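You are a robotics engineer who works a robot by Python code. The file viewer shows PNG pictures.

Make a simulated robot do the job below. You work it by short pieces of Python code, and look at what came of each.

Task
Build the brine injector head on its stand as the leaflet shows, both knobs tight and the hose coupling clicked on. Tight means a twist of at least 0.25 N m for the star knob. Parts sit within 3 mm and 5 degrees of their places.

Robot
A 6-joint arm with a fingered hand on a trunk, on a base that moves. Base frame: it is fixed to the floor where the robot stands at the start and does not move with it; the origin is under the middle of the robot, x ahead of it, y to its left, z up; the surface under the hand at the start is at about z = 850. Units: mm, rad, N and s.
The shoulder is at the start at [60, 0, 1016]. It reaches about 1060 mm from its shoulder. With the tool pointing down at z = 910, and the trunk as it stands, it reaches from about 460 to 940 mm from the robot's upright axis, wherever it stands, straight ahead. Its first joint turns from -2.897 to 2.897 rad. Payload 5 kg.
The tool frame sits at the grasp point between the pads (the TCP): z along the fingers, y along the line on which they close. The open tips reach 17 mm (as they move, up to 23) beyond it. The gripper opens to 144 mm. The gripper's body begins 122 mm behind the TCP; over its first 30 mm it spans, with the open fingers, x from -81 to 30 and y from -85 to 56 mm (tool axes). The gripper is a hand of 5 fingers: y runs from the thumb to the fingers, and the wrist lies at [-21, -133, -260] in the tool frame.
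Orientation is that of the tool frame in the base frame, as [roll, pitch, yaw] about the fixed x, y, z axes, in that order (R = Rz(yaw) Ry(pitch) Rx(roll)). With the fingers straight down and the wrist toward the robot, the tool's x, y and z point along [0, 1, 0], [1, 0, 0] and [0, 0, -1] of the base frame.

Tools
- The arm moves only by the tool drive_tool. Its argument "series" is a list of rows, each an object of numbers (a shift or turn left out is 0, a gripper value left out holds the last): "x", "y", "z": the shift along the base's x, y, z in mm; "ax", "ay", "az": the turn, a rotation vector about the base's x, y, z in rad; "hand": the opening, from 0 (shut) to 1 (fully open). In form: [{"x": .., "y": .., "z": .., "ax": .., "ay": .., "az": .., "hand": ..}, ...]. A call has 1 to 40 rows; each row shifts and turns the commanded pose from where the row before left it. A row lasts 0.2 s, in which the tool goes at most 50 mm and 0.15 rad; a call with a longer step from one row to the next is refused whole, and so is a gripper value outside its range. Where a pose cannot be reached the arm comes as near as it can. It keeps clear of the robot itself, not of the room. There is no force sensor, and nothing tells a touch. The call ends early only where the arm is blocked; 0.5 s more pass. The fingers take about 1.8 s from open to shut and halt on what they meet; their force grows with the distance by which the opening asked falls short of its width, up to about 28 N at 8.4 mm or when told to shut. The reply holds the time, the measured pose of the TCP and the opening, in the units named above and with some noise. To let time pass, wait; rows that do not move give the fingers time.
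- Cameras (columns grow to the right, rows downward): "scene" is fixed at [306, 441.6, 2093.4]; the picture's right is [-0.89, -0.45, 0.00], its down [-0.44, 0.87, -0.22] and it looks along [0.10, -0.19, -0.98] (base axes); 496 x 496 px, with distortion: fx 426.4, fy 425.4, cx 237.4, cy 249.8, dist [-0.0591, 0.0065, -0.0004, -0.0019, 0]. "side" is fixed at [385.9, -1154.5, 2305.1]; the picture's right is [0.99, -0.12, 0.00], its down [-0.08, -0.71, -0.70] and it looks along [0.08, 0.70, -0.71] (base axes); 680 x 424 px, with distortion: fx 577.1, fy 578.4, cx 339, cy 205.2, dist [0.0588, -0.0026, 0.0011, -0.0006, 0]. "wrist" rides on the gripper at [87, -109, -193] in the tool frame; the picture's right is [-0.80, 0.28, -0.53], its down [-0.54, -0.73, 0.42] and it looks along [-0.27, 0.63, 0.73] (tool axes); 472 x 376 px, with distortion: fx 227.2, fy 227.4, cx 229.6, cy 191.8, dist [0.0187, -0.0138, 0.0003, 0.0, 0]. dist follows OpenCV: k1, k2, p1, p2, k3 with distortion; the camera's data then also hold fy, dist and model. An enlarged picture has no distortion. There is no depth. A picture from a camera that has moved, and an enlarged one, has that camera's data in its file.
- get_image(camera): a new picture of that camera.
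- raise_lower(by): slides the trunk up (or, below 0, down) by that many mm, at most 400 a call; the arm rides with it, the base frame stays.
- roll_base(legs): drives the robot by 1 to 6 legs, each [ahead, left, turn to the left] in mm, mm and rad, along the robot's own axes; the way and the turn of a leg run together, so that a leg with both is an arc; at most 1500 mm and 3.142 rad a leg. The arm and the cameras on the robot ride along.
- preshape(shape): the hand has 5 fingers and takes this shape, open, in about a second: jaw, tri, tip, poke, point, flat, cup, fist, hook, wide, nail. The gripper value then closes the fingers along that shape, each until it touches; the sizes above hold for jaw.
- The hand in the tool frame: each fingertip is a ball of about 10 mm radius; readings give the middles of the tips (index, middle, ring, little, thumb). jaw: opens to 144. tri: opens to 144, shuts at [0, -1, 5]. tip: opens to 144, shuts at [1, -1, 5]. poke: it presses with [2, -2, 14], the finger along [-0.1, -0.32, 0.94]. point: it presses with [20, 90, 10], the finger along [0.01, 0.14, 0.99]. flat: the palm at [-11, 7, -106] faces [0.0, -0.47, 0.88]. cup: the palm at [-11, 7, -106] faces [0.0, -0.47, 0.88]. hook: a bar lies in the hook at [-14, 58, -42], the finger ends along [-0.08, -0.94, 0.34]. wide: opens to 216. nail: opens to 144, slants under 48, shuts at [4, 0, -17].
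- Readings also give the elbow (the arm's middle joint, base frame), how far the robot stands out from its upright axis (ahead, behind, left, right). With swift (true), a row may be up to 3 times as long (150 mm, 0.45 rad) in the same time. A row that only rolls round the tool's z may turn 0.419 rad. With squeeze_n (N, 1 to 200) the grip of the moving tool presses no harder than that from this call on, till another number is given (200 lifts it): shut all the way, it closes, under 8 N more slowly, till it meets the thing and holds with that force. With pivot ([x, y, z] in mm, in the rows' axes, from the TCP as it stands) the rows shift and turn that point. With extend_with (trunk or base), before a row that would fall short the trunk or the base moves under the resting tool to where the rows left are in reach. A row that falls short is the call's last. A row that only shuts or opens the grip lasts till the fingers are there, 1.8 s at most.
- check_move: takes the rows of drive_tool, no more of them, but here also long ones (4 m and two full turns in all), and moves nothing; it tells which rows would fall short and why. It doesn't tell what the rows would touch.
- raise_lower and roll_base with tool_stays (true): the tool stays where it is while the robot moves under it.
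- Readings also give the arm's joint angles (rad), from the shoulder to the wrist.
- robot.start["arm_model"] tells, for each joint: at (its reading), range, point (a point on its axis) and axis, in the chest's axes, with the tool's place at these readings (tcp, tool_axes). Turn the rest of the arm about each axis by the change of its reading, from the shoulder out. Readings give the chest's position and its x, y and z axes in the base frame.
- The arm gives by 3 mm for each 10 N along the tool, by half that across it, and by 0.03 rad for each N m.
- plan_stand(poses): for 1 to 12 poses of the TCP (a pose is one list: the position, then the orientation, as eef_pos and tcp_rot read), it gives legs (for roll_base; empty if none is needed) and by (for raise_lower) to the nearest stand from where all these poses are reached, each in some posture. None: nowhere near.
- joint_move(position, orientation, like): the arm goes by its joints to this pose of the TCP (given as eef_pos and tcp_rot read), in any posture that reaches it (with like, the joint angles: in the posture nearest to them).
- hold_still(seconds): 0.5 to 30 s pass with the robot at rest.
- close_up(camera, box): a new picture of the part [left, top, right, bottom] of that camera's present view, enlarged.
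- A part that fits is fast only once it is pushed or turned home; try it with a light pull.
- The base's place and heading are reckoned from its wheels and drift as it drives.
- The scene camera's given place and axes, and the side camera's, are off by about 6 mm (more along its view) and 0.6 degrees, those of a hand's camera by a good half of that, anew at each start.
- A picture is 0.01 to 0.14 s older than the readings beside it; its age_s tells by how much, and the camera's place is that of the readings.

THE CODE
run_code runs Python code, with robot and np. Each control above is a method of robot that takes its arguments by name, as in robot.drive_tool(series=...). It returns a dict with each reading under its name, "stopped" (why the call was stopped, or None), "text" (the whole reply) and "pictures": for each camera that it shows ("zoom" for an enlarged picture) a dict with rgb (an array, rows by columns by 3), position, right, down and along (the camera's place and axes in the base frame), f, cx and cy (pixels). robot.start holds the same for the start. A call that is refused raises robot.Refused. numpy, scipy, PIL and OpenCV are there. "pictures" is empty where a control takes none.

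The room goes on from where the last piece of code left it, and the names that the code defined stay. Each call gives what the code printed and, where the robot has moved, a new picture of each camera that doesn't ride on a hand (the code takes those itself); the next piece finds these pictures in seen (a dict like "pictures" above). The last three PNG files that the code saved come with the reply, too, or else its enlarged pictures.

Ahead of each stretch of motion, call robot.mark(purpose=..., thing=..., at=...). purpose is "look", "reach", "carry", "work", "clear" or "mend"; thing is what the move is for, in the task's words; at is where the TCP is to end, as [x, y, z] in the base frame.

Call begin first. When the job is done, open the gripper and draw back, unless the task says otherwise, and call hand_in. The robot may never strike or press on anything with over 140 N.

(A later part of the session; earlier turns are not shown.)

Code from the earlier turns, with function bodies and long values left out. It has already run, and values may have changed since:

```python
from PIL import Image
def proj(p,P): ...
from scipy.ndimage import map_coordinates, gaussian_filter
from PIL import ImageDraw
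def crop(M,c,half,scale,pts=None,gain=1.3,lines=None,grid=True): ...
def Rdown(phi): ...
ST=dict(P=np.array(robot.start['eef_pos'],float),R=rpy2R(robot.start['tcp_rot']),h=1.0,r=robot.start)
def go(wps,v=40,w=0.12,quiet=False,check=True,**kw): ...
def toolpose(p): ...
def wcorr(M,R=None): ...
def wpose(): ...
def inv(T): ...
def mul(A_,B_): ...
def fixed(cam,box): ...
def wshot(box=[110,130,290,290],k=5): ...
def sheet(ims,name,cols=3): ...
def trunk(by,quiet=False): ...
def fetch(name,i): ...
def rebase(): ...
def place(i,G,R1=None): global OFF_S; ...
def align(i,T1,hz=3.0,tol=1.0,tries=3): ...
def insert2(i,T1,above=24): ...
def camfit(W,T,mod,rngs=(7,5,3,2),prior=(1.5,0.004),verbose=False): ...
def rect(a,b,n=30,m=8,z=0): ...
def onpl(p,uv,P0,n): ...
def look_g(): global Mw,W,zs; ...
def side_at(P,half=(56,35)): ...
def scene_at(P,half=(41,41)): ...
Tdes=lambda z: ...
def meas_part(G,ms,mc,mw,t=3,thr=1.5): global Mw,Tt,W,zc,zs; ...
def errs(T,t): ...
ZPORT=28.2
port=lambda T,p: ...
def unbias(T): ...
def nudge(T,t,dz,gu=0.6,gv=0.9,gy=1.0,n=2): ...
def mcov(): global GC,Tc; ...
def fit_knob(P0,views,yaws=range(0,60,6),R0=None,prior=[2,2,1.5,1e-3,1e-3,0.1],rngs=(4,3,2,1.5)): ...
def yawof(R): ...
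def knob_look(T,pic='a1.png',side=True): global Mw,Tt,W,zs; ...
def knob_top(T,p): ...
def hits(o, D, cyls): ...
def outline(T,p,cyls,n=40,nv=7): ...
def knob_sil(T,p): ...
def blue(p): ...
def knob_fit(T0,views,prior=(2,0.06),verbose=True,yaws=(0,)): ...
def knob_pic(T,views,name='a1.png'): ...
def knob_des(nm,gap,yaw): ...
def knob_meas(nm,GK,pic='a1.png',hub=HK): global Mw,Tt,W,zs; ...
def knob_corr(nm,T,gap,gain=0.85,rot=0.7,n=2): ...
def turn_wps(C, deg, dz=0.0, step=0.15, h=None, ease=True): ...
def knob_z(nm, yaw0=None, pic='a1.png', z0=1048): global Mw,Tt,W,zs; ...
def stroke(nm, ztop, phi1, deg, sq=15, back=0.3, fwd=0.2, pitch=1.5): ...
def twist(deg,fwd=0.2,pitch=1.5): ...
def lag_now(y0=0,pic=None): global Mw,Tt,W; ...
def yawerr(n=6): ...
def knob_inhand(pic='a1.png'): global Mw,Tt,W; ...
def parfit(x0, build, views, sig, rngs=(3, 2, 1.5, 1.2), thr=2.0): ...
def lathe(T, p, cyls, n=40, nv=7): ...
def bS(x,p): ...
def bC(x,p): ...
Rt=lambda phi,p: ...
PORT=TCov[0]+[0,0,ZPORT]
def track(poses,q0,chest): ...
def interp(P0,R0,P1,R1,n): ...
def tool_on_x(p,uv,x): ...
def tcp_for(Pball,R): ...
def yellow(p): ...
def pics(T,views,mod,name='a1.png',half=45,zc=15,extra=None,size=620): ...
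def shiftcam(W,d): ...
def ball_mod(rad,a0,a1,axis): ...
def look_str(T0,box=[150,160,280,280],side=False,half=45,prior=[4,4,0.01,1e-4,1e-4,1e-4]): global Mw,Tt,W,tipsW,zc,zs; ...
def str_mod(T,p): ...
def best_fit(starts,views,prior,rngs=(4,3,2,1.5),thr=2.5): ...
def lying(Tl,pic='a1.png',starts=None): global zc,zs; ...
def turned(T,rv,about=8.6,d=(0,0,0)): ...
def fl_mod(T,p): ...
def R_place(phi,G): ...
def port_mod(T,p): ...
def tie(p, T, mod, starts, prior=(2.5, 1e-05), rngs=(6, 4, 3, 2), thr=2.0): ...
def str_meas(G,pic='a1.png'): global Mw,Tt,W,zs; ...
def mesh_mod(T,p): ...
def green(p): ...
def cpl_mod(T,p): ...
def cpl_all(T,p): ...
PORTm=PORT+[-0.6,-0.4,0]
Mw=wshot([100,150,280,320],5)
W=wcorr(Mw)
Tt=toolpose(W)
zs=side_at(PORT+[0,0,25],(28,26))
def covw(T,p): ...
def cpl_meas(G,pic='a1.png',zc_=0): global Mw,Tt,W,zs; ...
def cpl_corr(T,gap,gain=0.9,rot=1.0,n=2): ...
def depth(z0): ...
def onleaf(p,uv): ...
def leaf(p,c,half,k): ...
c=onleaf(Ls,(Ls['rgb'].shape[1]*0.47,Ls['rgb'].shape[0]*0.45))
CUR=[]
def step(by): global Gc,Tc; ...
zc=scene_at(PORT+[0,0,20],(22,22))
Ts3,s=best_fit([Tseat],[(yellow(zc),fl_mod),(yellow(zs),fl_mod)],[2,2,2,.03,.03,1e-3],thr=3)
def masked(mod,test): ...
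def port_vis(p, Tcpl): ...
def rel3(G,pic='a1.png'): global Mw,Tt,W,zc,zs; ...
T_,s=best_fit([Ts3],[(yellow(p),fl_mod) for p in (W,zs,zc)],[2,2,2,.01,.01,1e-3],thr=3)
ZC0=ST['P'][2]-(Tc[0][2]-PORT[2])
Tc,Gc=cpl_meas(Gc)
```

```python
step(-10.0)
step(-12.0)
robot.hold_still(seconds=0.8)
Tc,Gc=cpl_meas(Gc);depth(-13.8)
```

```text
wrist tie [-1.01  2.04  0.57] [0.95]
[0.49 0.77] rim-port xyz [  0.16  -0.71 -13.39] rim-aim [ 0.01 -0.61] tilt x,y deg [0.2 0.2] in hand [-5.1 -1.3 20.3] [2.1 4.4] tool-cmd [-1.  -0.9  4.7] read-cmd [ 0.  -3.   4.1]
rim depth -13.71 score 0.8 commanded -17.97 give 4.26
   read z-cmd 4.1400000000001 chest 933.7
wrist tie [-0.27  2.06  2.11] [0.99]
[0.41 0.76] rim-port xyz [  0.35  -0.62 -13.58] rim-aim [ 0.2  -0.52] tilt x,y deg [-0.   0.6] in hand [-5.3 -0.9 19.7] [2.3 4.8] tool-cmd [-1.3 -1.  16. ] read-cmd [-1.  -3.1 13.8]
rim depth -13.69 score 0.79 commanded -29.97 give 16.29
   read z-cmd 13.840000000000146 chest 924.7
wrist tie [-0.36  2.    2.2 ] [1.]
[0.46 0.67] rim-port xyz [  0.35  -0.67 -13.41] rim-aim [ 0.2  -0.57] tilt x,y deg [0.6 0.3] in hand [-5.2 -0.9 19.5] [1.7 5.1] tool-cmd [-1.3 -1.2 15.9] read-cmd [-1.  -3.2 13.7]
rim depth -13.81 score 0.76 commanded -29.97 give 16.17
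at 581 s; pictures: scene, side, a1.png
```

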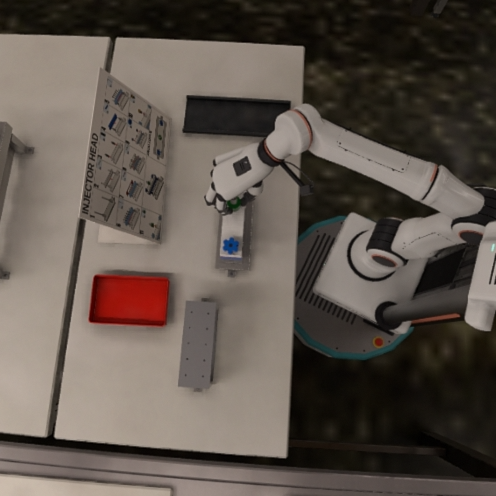

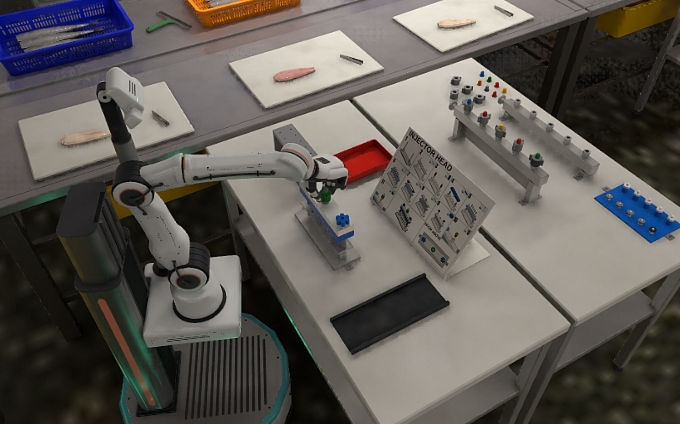

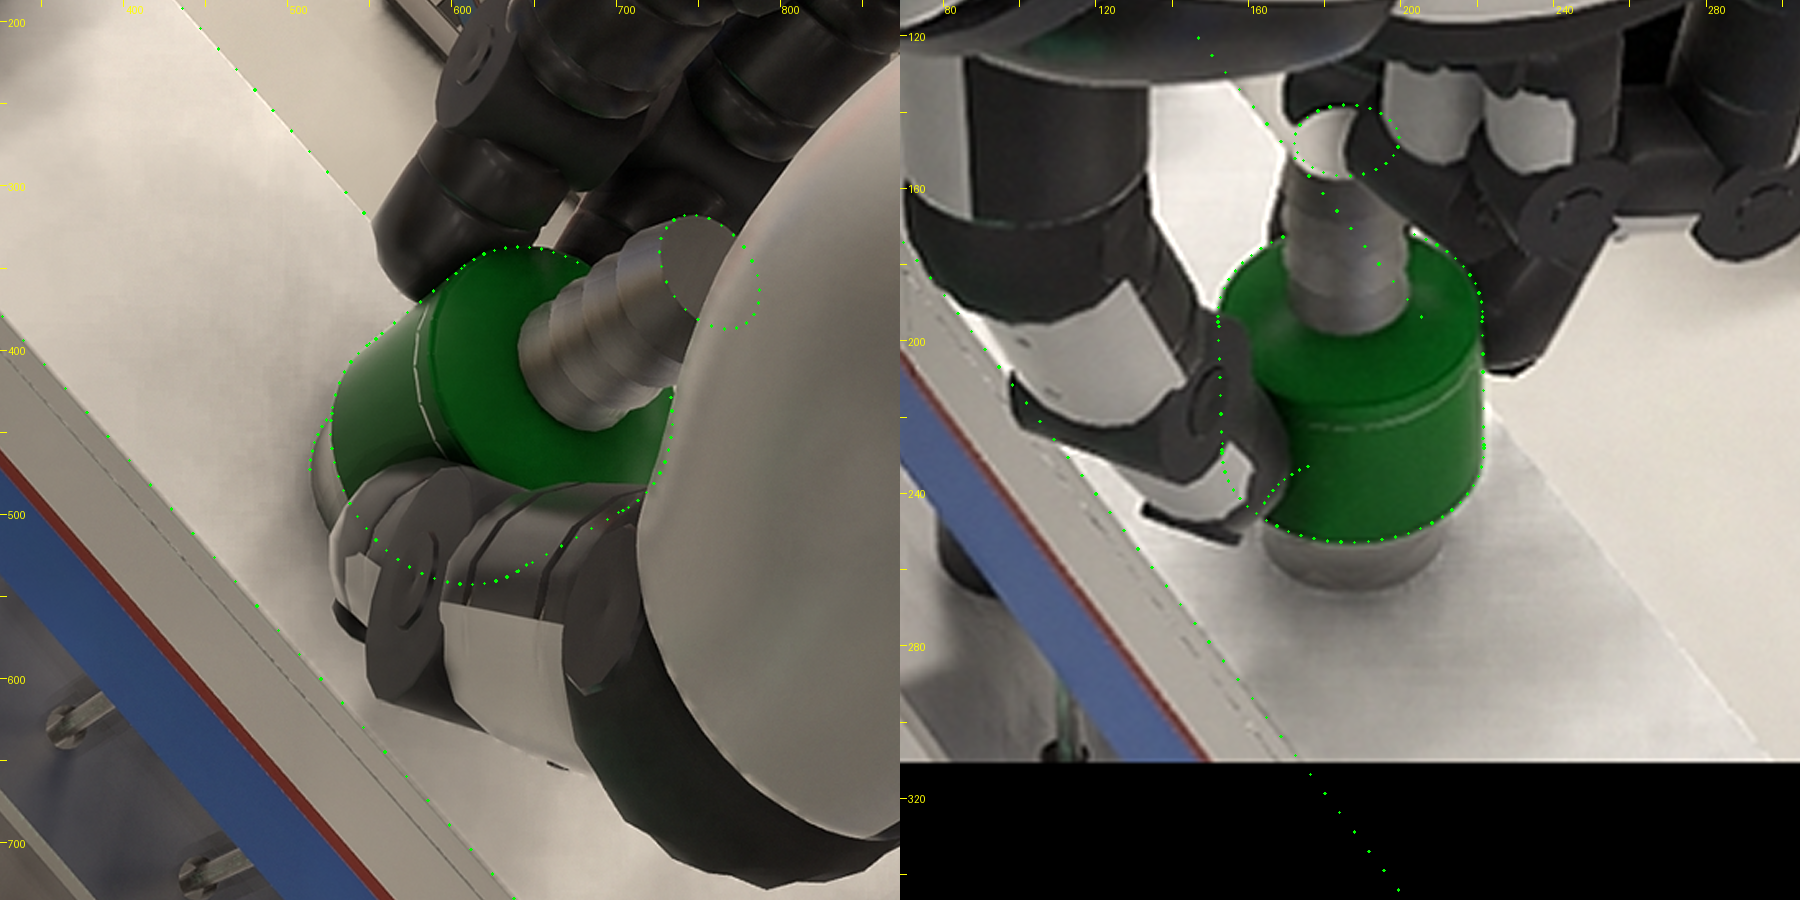

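```python
robot.mark(purpose='work',thing='ease off, then a light pull on the hose coupling',at=(ST['P']+[0,0,17]).tolist())
for by in (6.0,4.0,2.5,1.5): trunk(by,quiet=True)
step(1.0)
step(1.0)
step(0.9)
```

```text
wrist tie [-1.05  2.3   0.6 ] [0.85]
[0.47 0.73] rim-port xyz [  0.36  -1.09 -13.2 ] rim-aim [ 0.21 -0.99] tilt x,y deg [0.6 0.4] in hand [-5.3 -1.4 19.9] [2.2 4.6] tool-cmd [-0.7 -1.2  1.5] read-cmd [ 0.4 -3.5  0.9]
rim depth -13.8 score 0.8 commanded -14.97 give 1.17
   read z-cmd 0.9300000000000637 chest 934.0
wrist tie [0.39 0.15 1.83] [0.94]
[0.4  0.74] rim-port xyz [  0.08  -0.72 -13.44] rim-aim [-0.07 -0.62] tilt x,y deg [0.4 1.1] in hand [-5.8 -1.1 20.6] [2.7 4.9] tool-cmd [-1.6 -0.6  1. ] read-cmd [-2.  -0.8 -0.8]
rim depth -13.4 score 0.78 commanded -13.97 give 0.57
   read z-cmd -0.8399999999999181 chest 938.7
wrist tie [0.4  0.16 1.85] [1.]
[0.46 0.76] rim-port xyz [  0.08  -0.8  -13.18] rim-aim [-0.07 -0.7 ] tilt x,y deg [0.4 1.2] in hand [-5.8 -1.2 20.5] [2.8 4.9] tool-cmd [-1.5 -0.6  0.3] read-cmd [-1.9 -0.8 -1.6]
rim depth -13.15 score 0.81 commanded -13.07 give -0.07
   read z-cmd -1.5899999999999181 chest 938.6
at 586 s; pictures: scene, side, a1.png
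```

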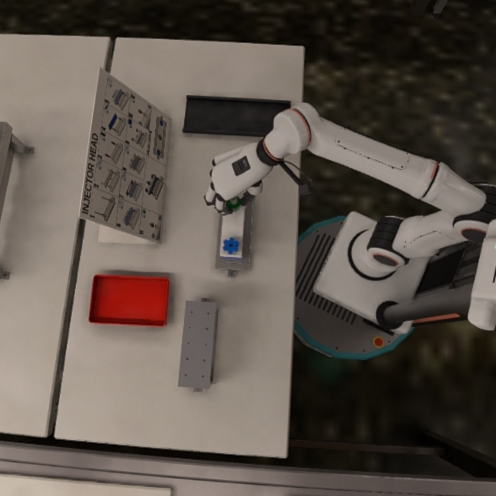

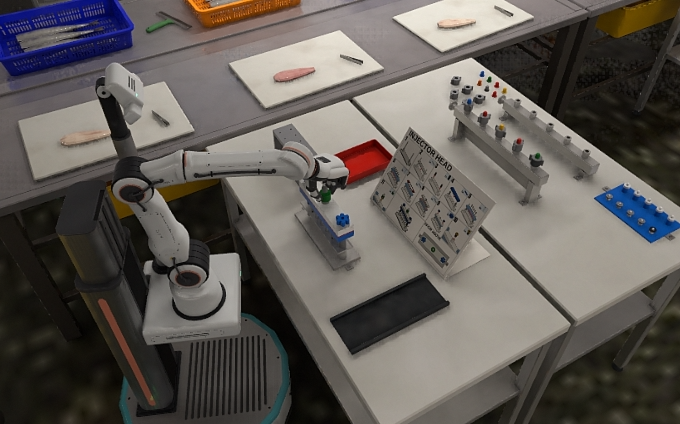

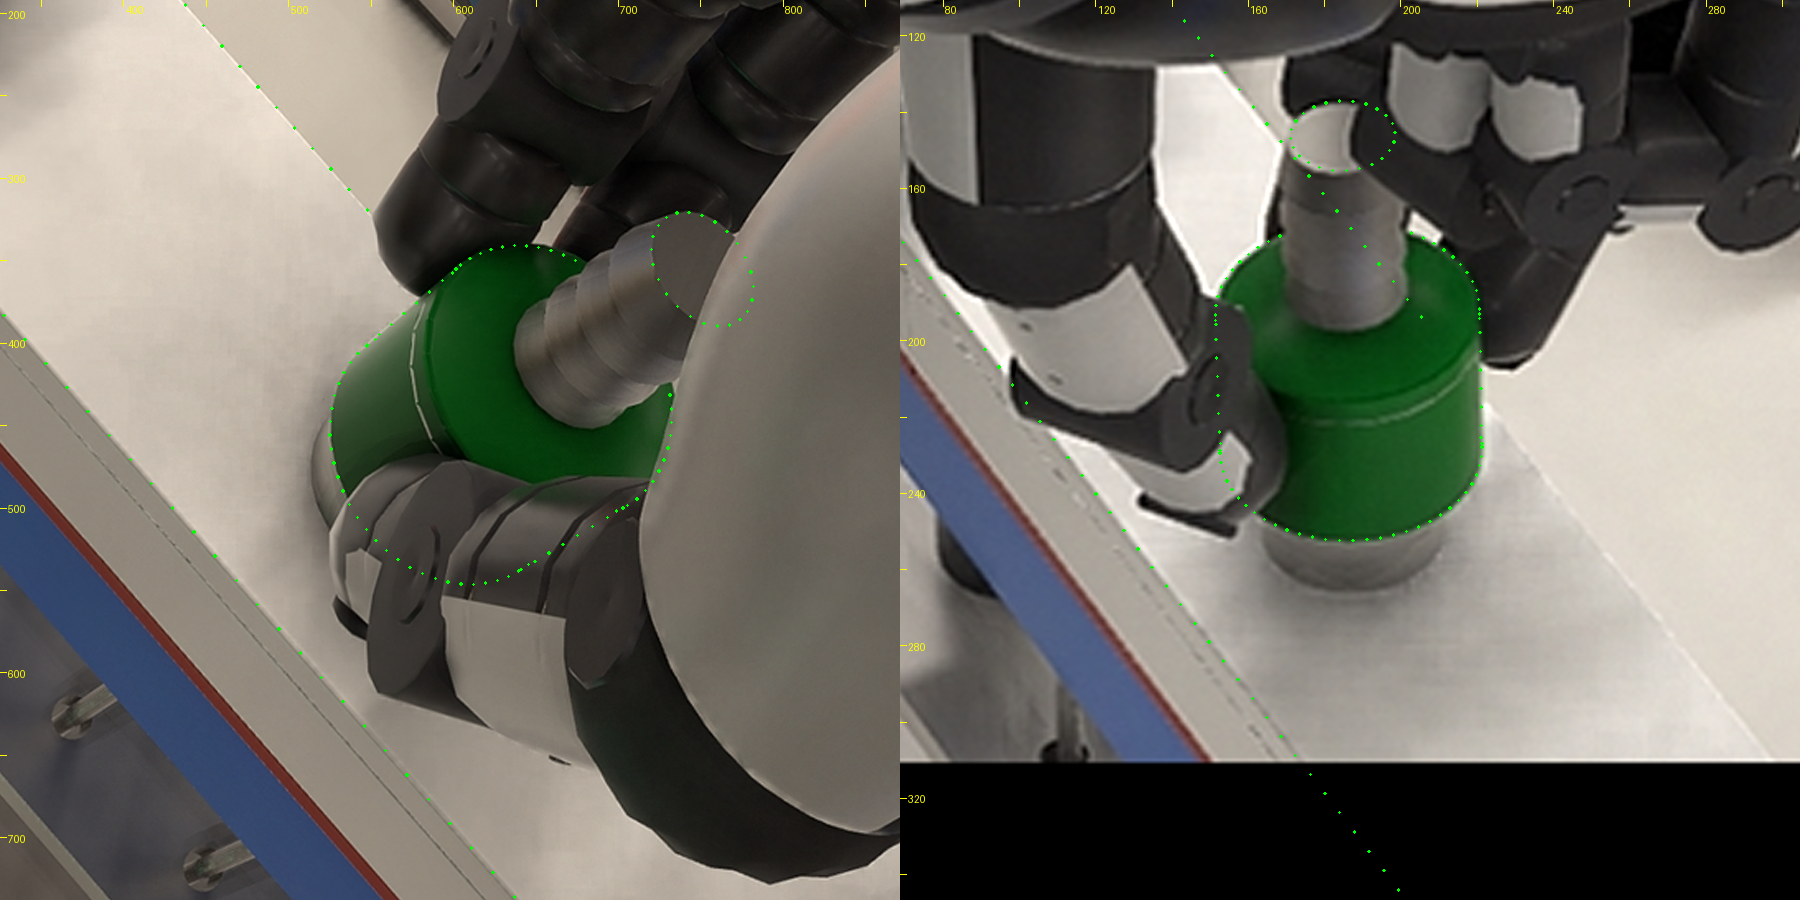

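```python
step(1.2)
for i in range(3): depth(-13.2)
```

```text
wrist tie [-1.04 -0.9   2.23] [0.79]
[0.45 0.77] rim-port xyz [ 0.42 -3.42 -9.33] rim-aim [ 0.27 -3.32] tilt x,y deg [-0.3  0.6] in hand [-4.8 -2.1 18. ] [3.  4.1] tool-cmd [ 0.2 -3.2  0.5] read-cmd [ 1.2 -2.3 -1.8]
rim depth -11.82 score 0.77 commanded -11.87 give 0.05
   read z-cmd -1.7699999999999818 chest 938.6
rim depth -11.82 score 0.81 commanded -11.87 give 0.06
rim depth -11.81 score 0.82 commanded -11.87 give 0.06
rim depth -11.82 score 0.8 commanded -11.87 give 0.05
at 586 s; pictures: scene, side, a1.png
```

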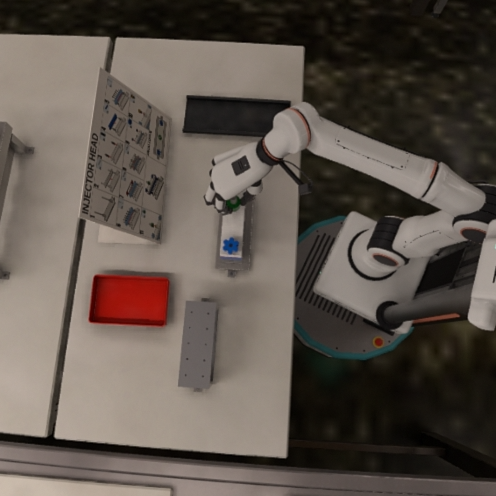

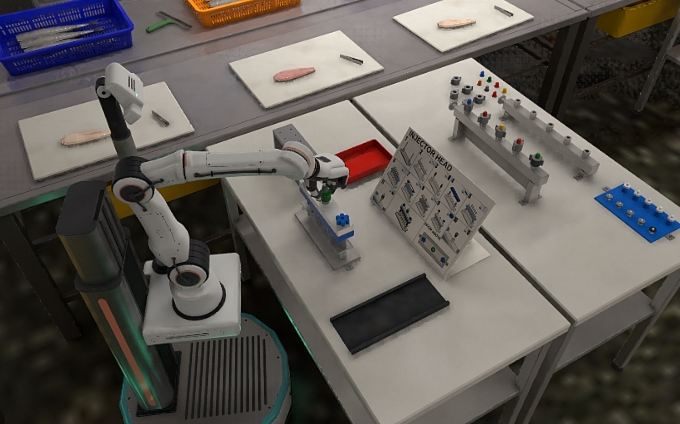

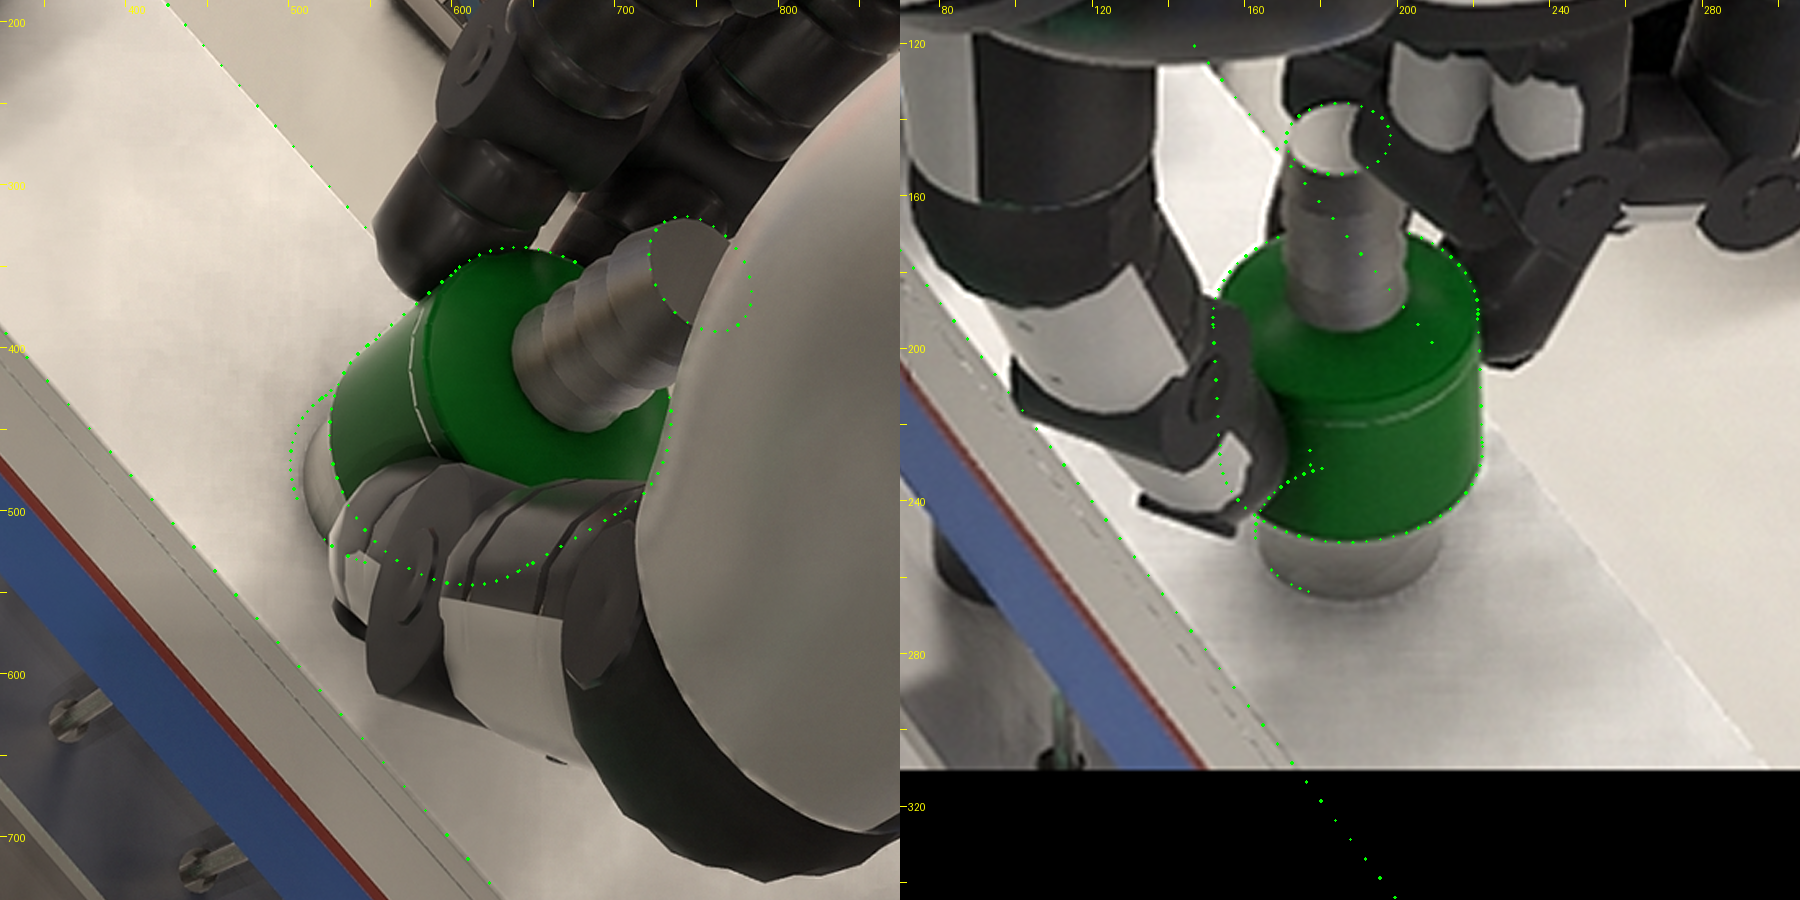

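```python
acc=0;acc2=0
for i in range(4):
    Ls=fixed('side',[392,196,428,236]);acc=acc+leaf(Ls,c,(50,42),8)/4
    Lc=fixed('scene',[140,165,172,205]);acc2=acc2+leaf(Lc,c,(50,42),8)/4
def big(A,box,k,g=1.7):
    im=Image.fromarray(np.clip(A*g,0,255).astype('uint8')).crop(box);im=im.resize((im.width*k,im.height*k),Image.BICUBIC);d=ImageDraw.Draw(im)
    for y in range((box[1]//10+1)*10,box[3],10):
        d.line([(0,(y-box[1]+.5)*k),(10,(y-box[1]+.5)*k)],fill=(255,0,0));d.text((12,(y-box[1])*k-4),str(y),fill=(255,0,0))
    return im
sheet([big(acc,(240,195,380,390),5),big(acc2,(228,188,368,383),5)],'a1.png')
for A,x0 in ((acc,310),(acc2,297)):
    prof=A[190:395,x0-4:x0+5].mean((1,2));from scipy.signal import argrelmin
    print([(190+int(i),int(prof[i])) for i in argrelmin(prof,order=4)[0]])
    G_=A[190:395,x0-4:x0+5].mean(1);print(np.c_[np.arange(330,385,3),G_[140:195:3].round(0)].astype(int).tolist())
L11=fixed('side',[368,180,408,218]);c11=c+[-138,-22]
sheet([Image.fromarray(np.clip(leaf(p,c11,(48,44),9)*1.7,0,255).astype('uint8')) for p in (L11,fixed('scene',[135,200,175,245]))],'a2.png')
```

```text
[(195, 103), (213, 30), (229, 26), (243, 67), (254, 67), (265, 68), (285, 11), (303, 10), (315, 17), (337, 17), (349, 10), (363, 62), (373, 25), (386, 90)]
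[[330, 12, 31, 11], [333, 12, 31, 11], [336, 12, 31, 11], [339, 12, 30, 12], [342, 14, 30, 13], [345, 12, 27, 11], [348, 9, 18, 6], [351, 18, 23, 13], [354, 48, 48, 41], [357, 71, 68, 62], [360, 71, 68, 62], [363, 68, 63, 58], [366, 70, 66, 60], [369, 61, 57, 51], [372, 36, 32, 25], [375, 38, 33, 27], [378, 81, 76, 68], [381, 111, 105, 96], [384, 103, 96, 87]]
[(206, 56), (222, 42), (241, 59), (259, 59), (280, 15), (298, 12), (323, 14), (338, 10), (364, 41)]
[[330, 10, 26, 8], [333, 9, 24, 7], [336, 9, 21, 6], [339, 9, 19, 5], [342, 17, 23, 11], [345, 29, 31, 22], [348, 45, 43, 36], [351, 56, 51, 45], [354, 64, 58, 52], [357, 65, 59, 52], [360, 59, 53, 46], [363, 49, 43, 36], [366, 50, 43, 36], [369, 60, 53, 45], [372, 76, 68, 59], [375, 88, 80, 70], [378, 94, 85, 76], [381, 94, 85, 75], [384, 93, 85, 75]]
at 586 s; pictures: a1.png, a2.png
```

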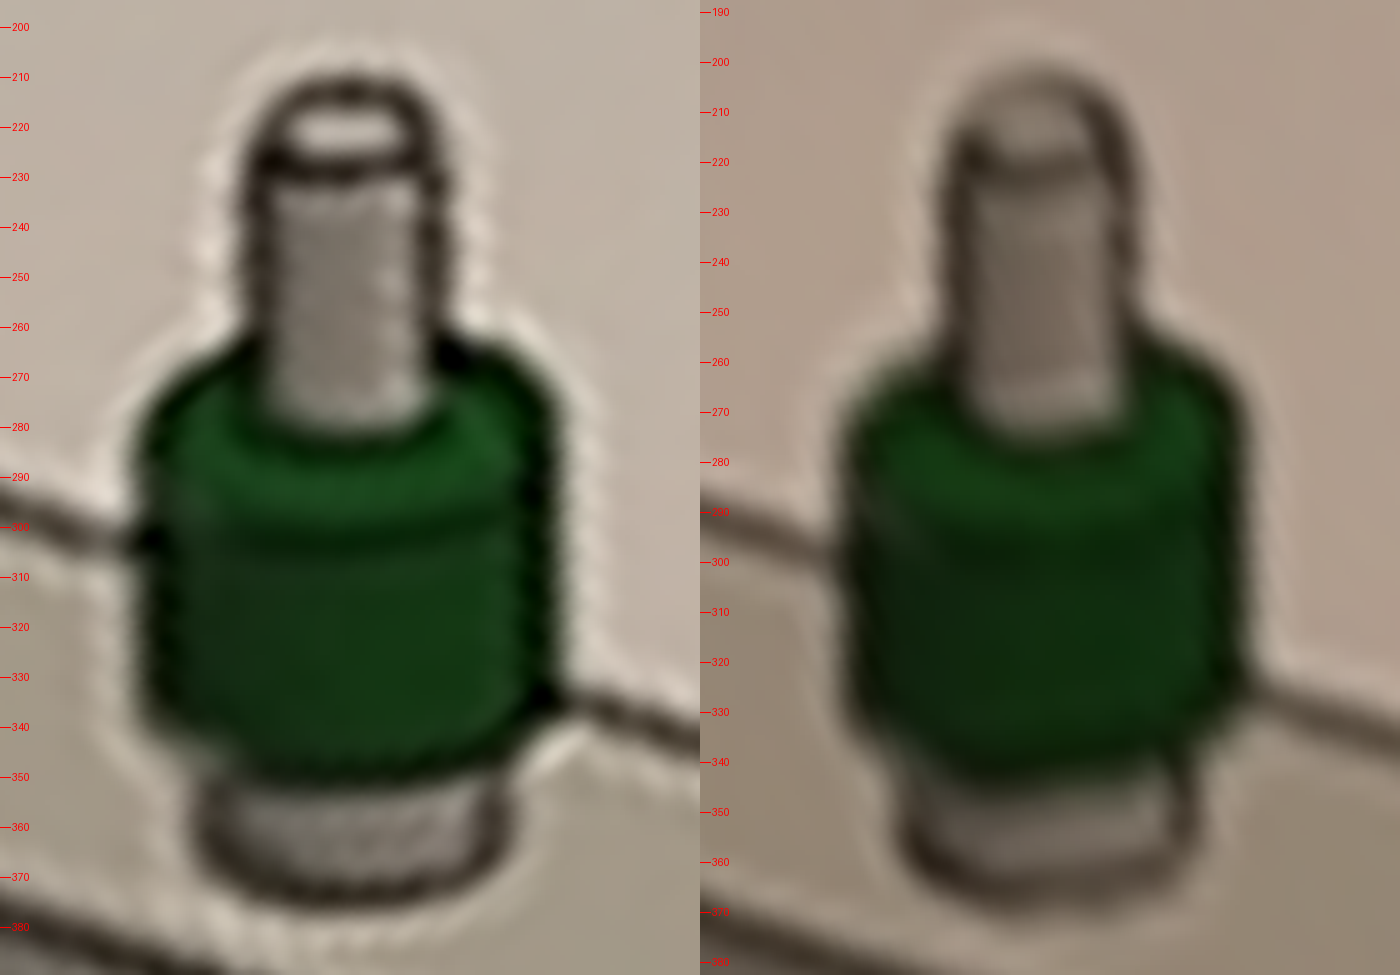

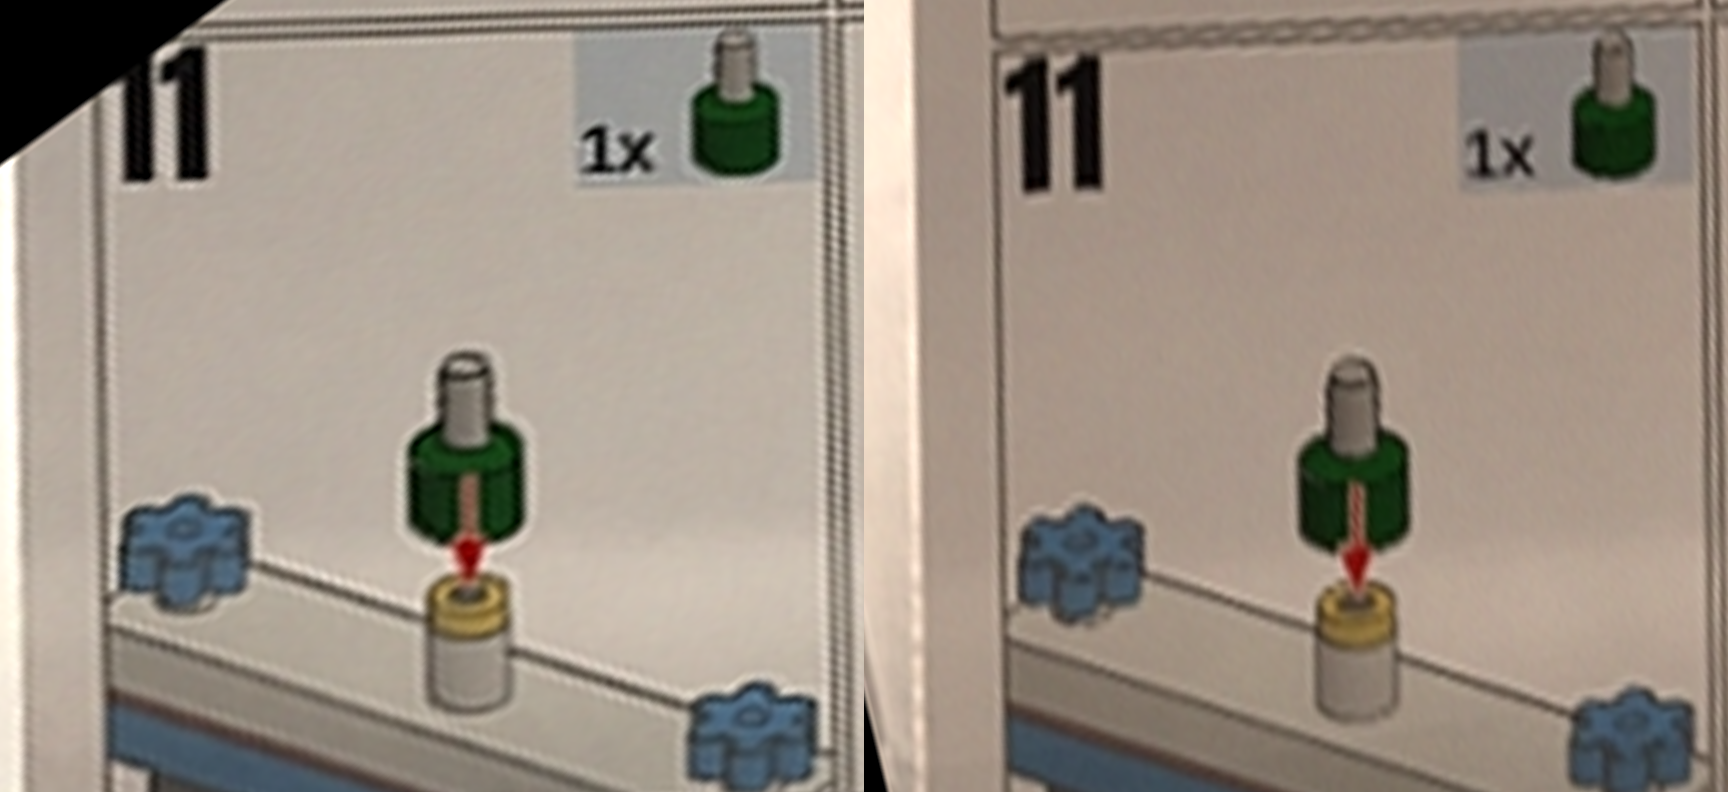

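```python
def step2(by):
    trunk(by,quiet=True);d=depth(CUR[-1][1]+0.5*by);CUR.append((ST['P'][2]-ZC0,d,0,0));print('   read z-cmd',round(np.mean([wpose()[0][2] for _ in range(3)])-ST['P'][2],2),(ST['mP']-ST['P']).round(1));return d-(ST['P'][2]-ZC0)
for i in range(2):
    g=step2(1.3)
    if g<-1.0: break
Tc,Gc=cpl_meas((Gc[0]+[0,0,2.4],Gc[1]))
```

```text
rim depth -10.18 score 0.78 commanded -10.57 give 0.39
   read z-cmd -1.05 [ 1.6 -2.9 -0.7]
rim depth -8.87 score 0.78 commanded -9.27 give 0.41
   read z-cmd -0.71 [ 1.3 -2.  -0.3]
wrist tie [-0.35  0.13  1.41] [0.52]
[0.43 0.71] rim-port xyz [ 0.25 -4.26 -5.89] rim-aim [ 0.1  -4.16] tilt x,y deg [0.1 1. ] in hand [-4.7 -2.5 17.4] [2.9 4.5] tool-cmd [ 0.4 -3.8  0.7] read-cmd [ 0.8 -3.9 -0.7]
at 587 s; pictures: scene, side, a1.png
```

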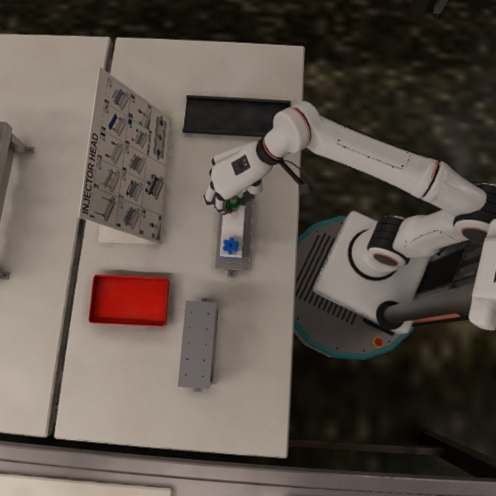

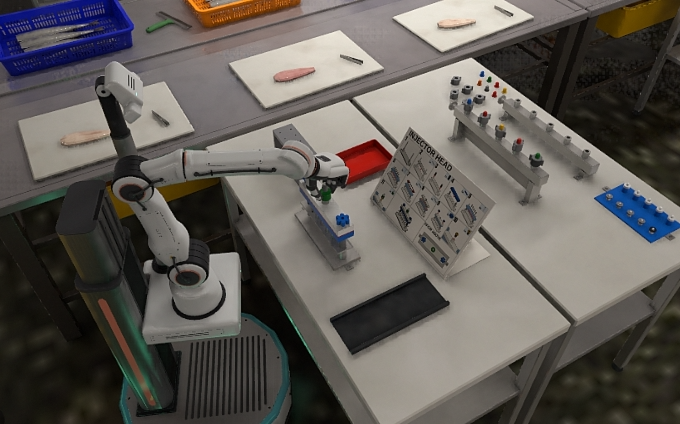

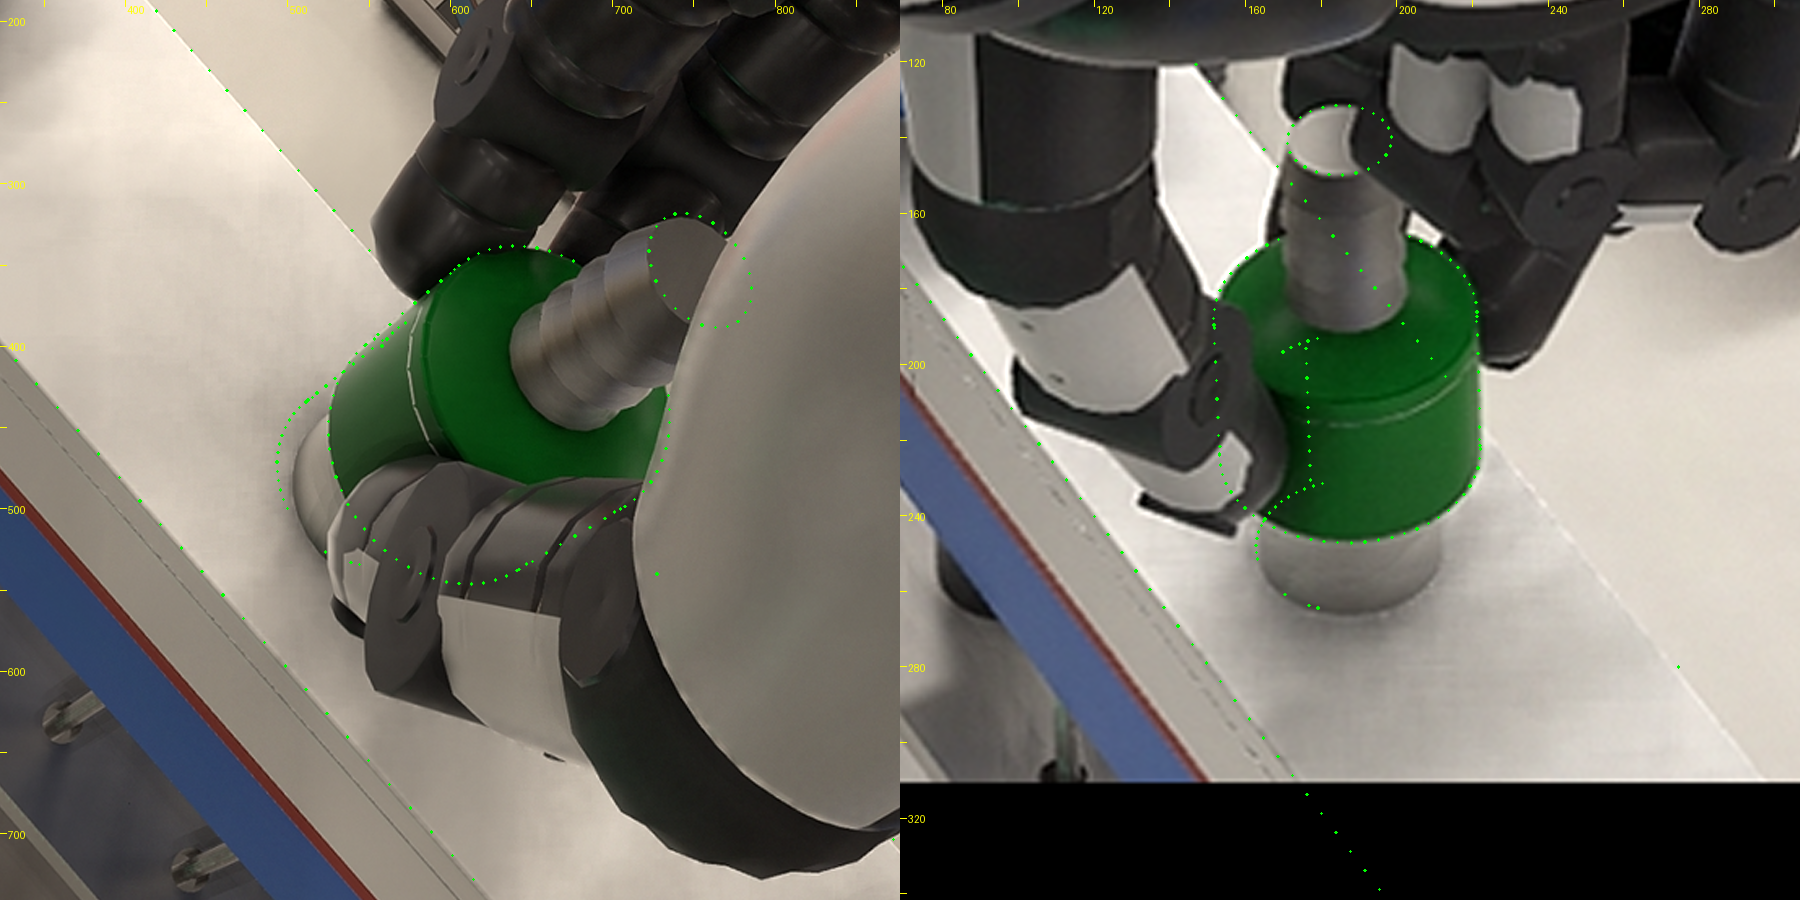

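```python
robot.mark(purpose='work',thing='hose coupling, lifted clear to press it home again',at=(ST['P']+[0,0,42]).tolist())
go([dict(h=0,n=1)],squeeze_n=2.5)
depth(-8.9)
Gc=(np.array([-4.6,-1.2,20.5]),Gc[1])
trunk(42.0)
Tc,Gc=rel3(Gc)
```

```text
check: every row is in reach
fingertips at the last pose, as now bent (base frame): [[488.0, 157.0, 1053.0], [510.0, 143.0, 1053.0], [504.0, 99.0, 1147.0], [514.0, 86.0, 1154.0], [468.0, 120.0, 1052.0]]
t 587.9 stopped None P [ 485.4  136.  1057.6] err [ 1.44 -2.07 -0.22] rot err mrad [-0.1  -4.06 -2.63] w 26.0
  tips [[11.6, 19.3, 4.8], [-11.4, 23.9, 5.1], [-36.3, -5.9, -92.9], [-51.7, -7.4, -100.1], [-0.3, -24.3, 4.3]] q [-0.019, -0.314, 0.0, 1.937, 0.234, 1.244, -1.265] chest [0.3, 0.0, 941.3]
rim depth -9.72 score 0.79 commanded -9.27 give -0.44
t 589.0 stopped None P [ 484.6  135.7 1097.3] err [ 0.64 -2.37 -2.52] rot err mrad [-1.51 -5.48 -2.63] w 28.4
  tips [[13.0, 19.3, 6.0], [-11.4, 23.9, 5.1], [-36.3, -7.8, -87.2], [-51.2, -9.6, -94.6], [0.1, -25.8, 2.8]] q [-0.019, -0.314, 0.0, 1.936, 0.232, 1.246, -1.265] chest [-0.1, 1.7, 981.6]
tie [ 0.8   0.77 -1.33] [0.92] 103; tie [-0.09  0.66  0.04] [0.98] 101; tie [-0.69  0.6   0.06] [0.88] 86; 
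 [0.64 0.77 0.7 ] rim-port xyz [-0.06 -1.1  32.63] tilt [-0.9  2.3] in hand [-5.1 -2.6 19.5]
at 589 s; pictures: scene, side, a1.png
```

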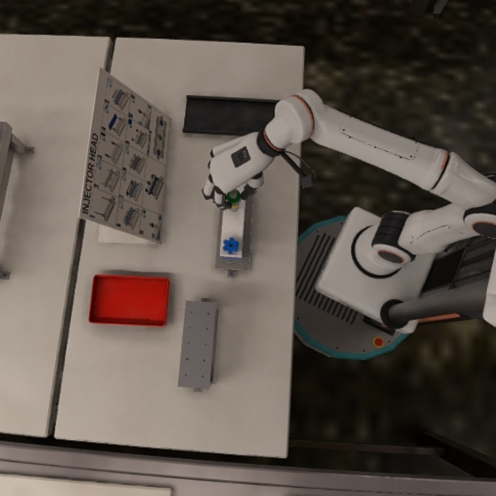

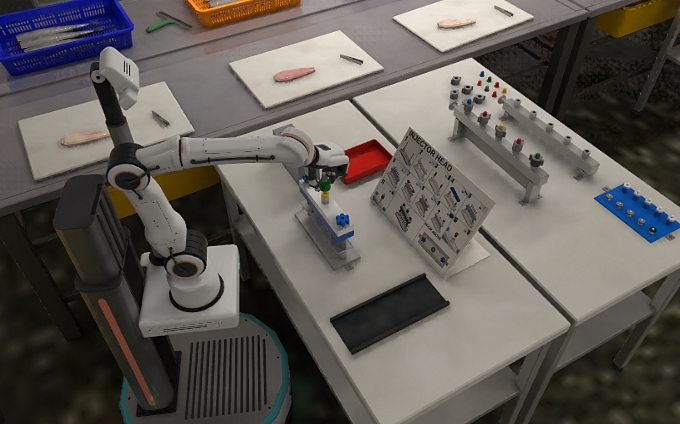

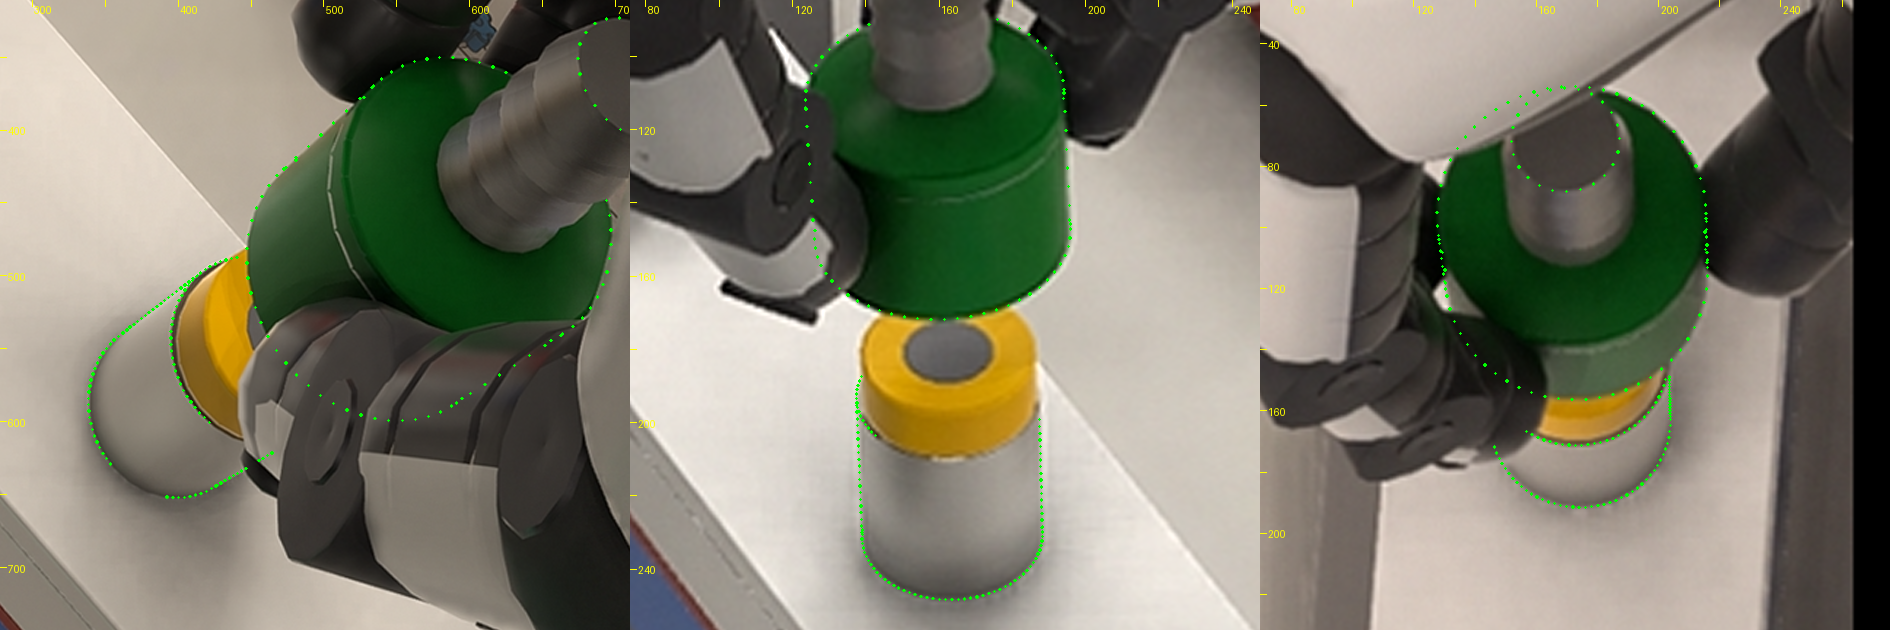

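```python
Ts3,s=best_fit([Ts3,(PORTm+[0,0,9.0],Rdown(0))],[(yellow(p),fl_mod) for p in (W,zs,zc)],[2,2,2,.01,.01,1e-3],thr=3);print('strainer',s,(Ts3[0]-PORTm).round(2),Ts3[1][:,2].round(3))
AIM=PORTm.copy()
robot.mark(purpose='work',thing='set the hose coupling on the port with a light grip',at=(ST['P']-[0,0,42]).tolist())
cpl_corr(Tc,15.0,gain=0.7,rot=0.85,n=4)
print(ST['r']['width'],ST['r']['fingertips'])
Tc,Gc=rel3(Gc)
```

```text
strainer [0.31 0.81 0.18] [ 0.22 -0.25  9.12] [ 0.01  0.   -1.  ]
26.2 [[12.6, 19.2, 5.6], [-11.4, 23.9, 5.1], [-35.9, -8.6, -85.2], [-52.0, -10.0, -93.4], [0.6, -25.6, 4.4]]
tie [ 0.64  1.74 -1.16] [0.79] 84; tie [-0.08  0.49  0.15] [0.98] 115; tie [-0.6   0.66 -0.04] [0.89] 53; 
 [0.57 0.86 0.81] rim-port xyz [-0.84 -1.37 15.75] tilt [-0.5 -0.8] in hand [-5.1 -2.2 19.9]
at 590 s; pictures: scene, side, a1.png
```

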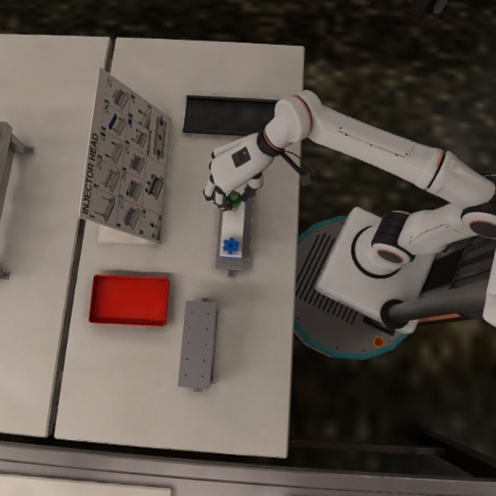

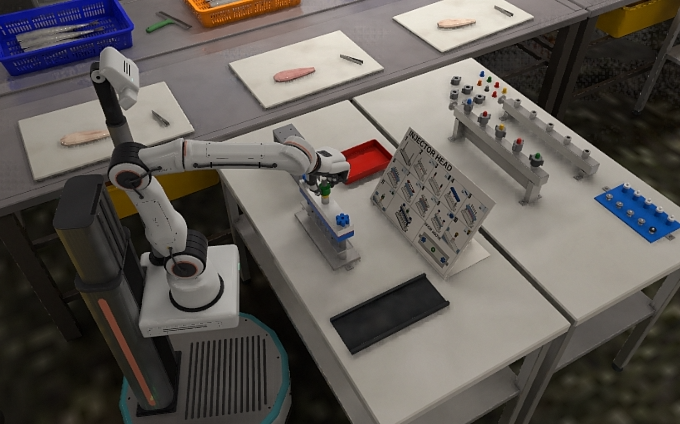

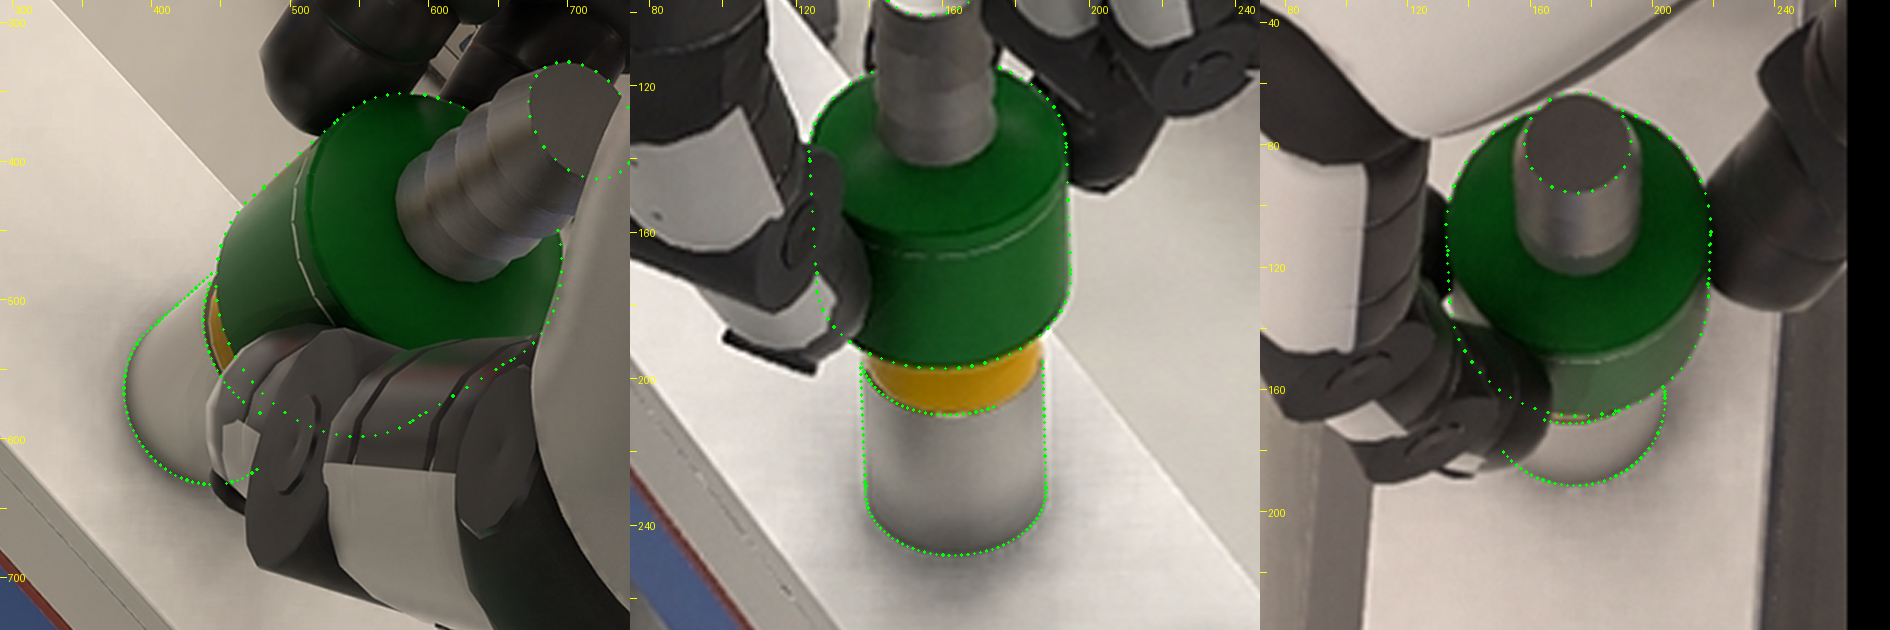

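```python
cpl_corr(Tc,14.0,gain=0.6,rot=0,n=1)
print(ST['r']['width'],ST['r']['fingertips'])
Tc,Gc=rel3(Gc)
```

```text
26.2 [[12.6, 19.2, 5.6], [-11.4, 23.9, 5.1], [-35.9, -8.6, -85.2], [-52.0, -10.0, -93.4], [0.6, -25.6, 4.4]]
tie [ 0.57  1.45 -2.69] [0.86] 71; tie [-0.08  0.51  0.15] [0.97] 117; tie [-0.57  0.63 -0.02] [0.83] 47; 
 [0.56 0.88 0.79] rim-port xyz [ 0.19 -0.16 13.21] tilt [-0.6 -0.8] in hand [-5.  -2.4 19.5]
at 591 s; pictures: scene, side, a1.png
```

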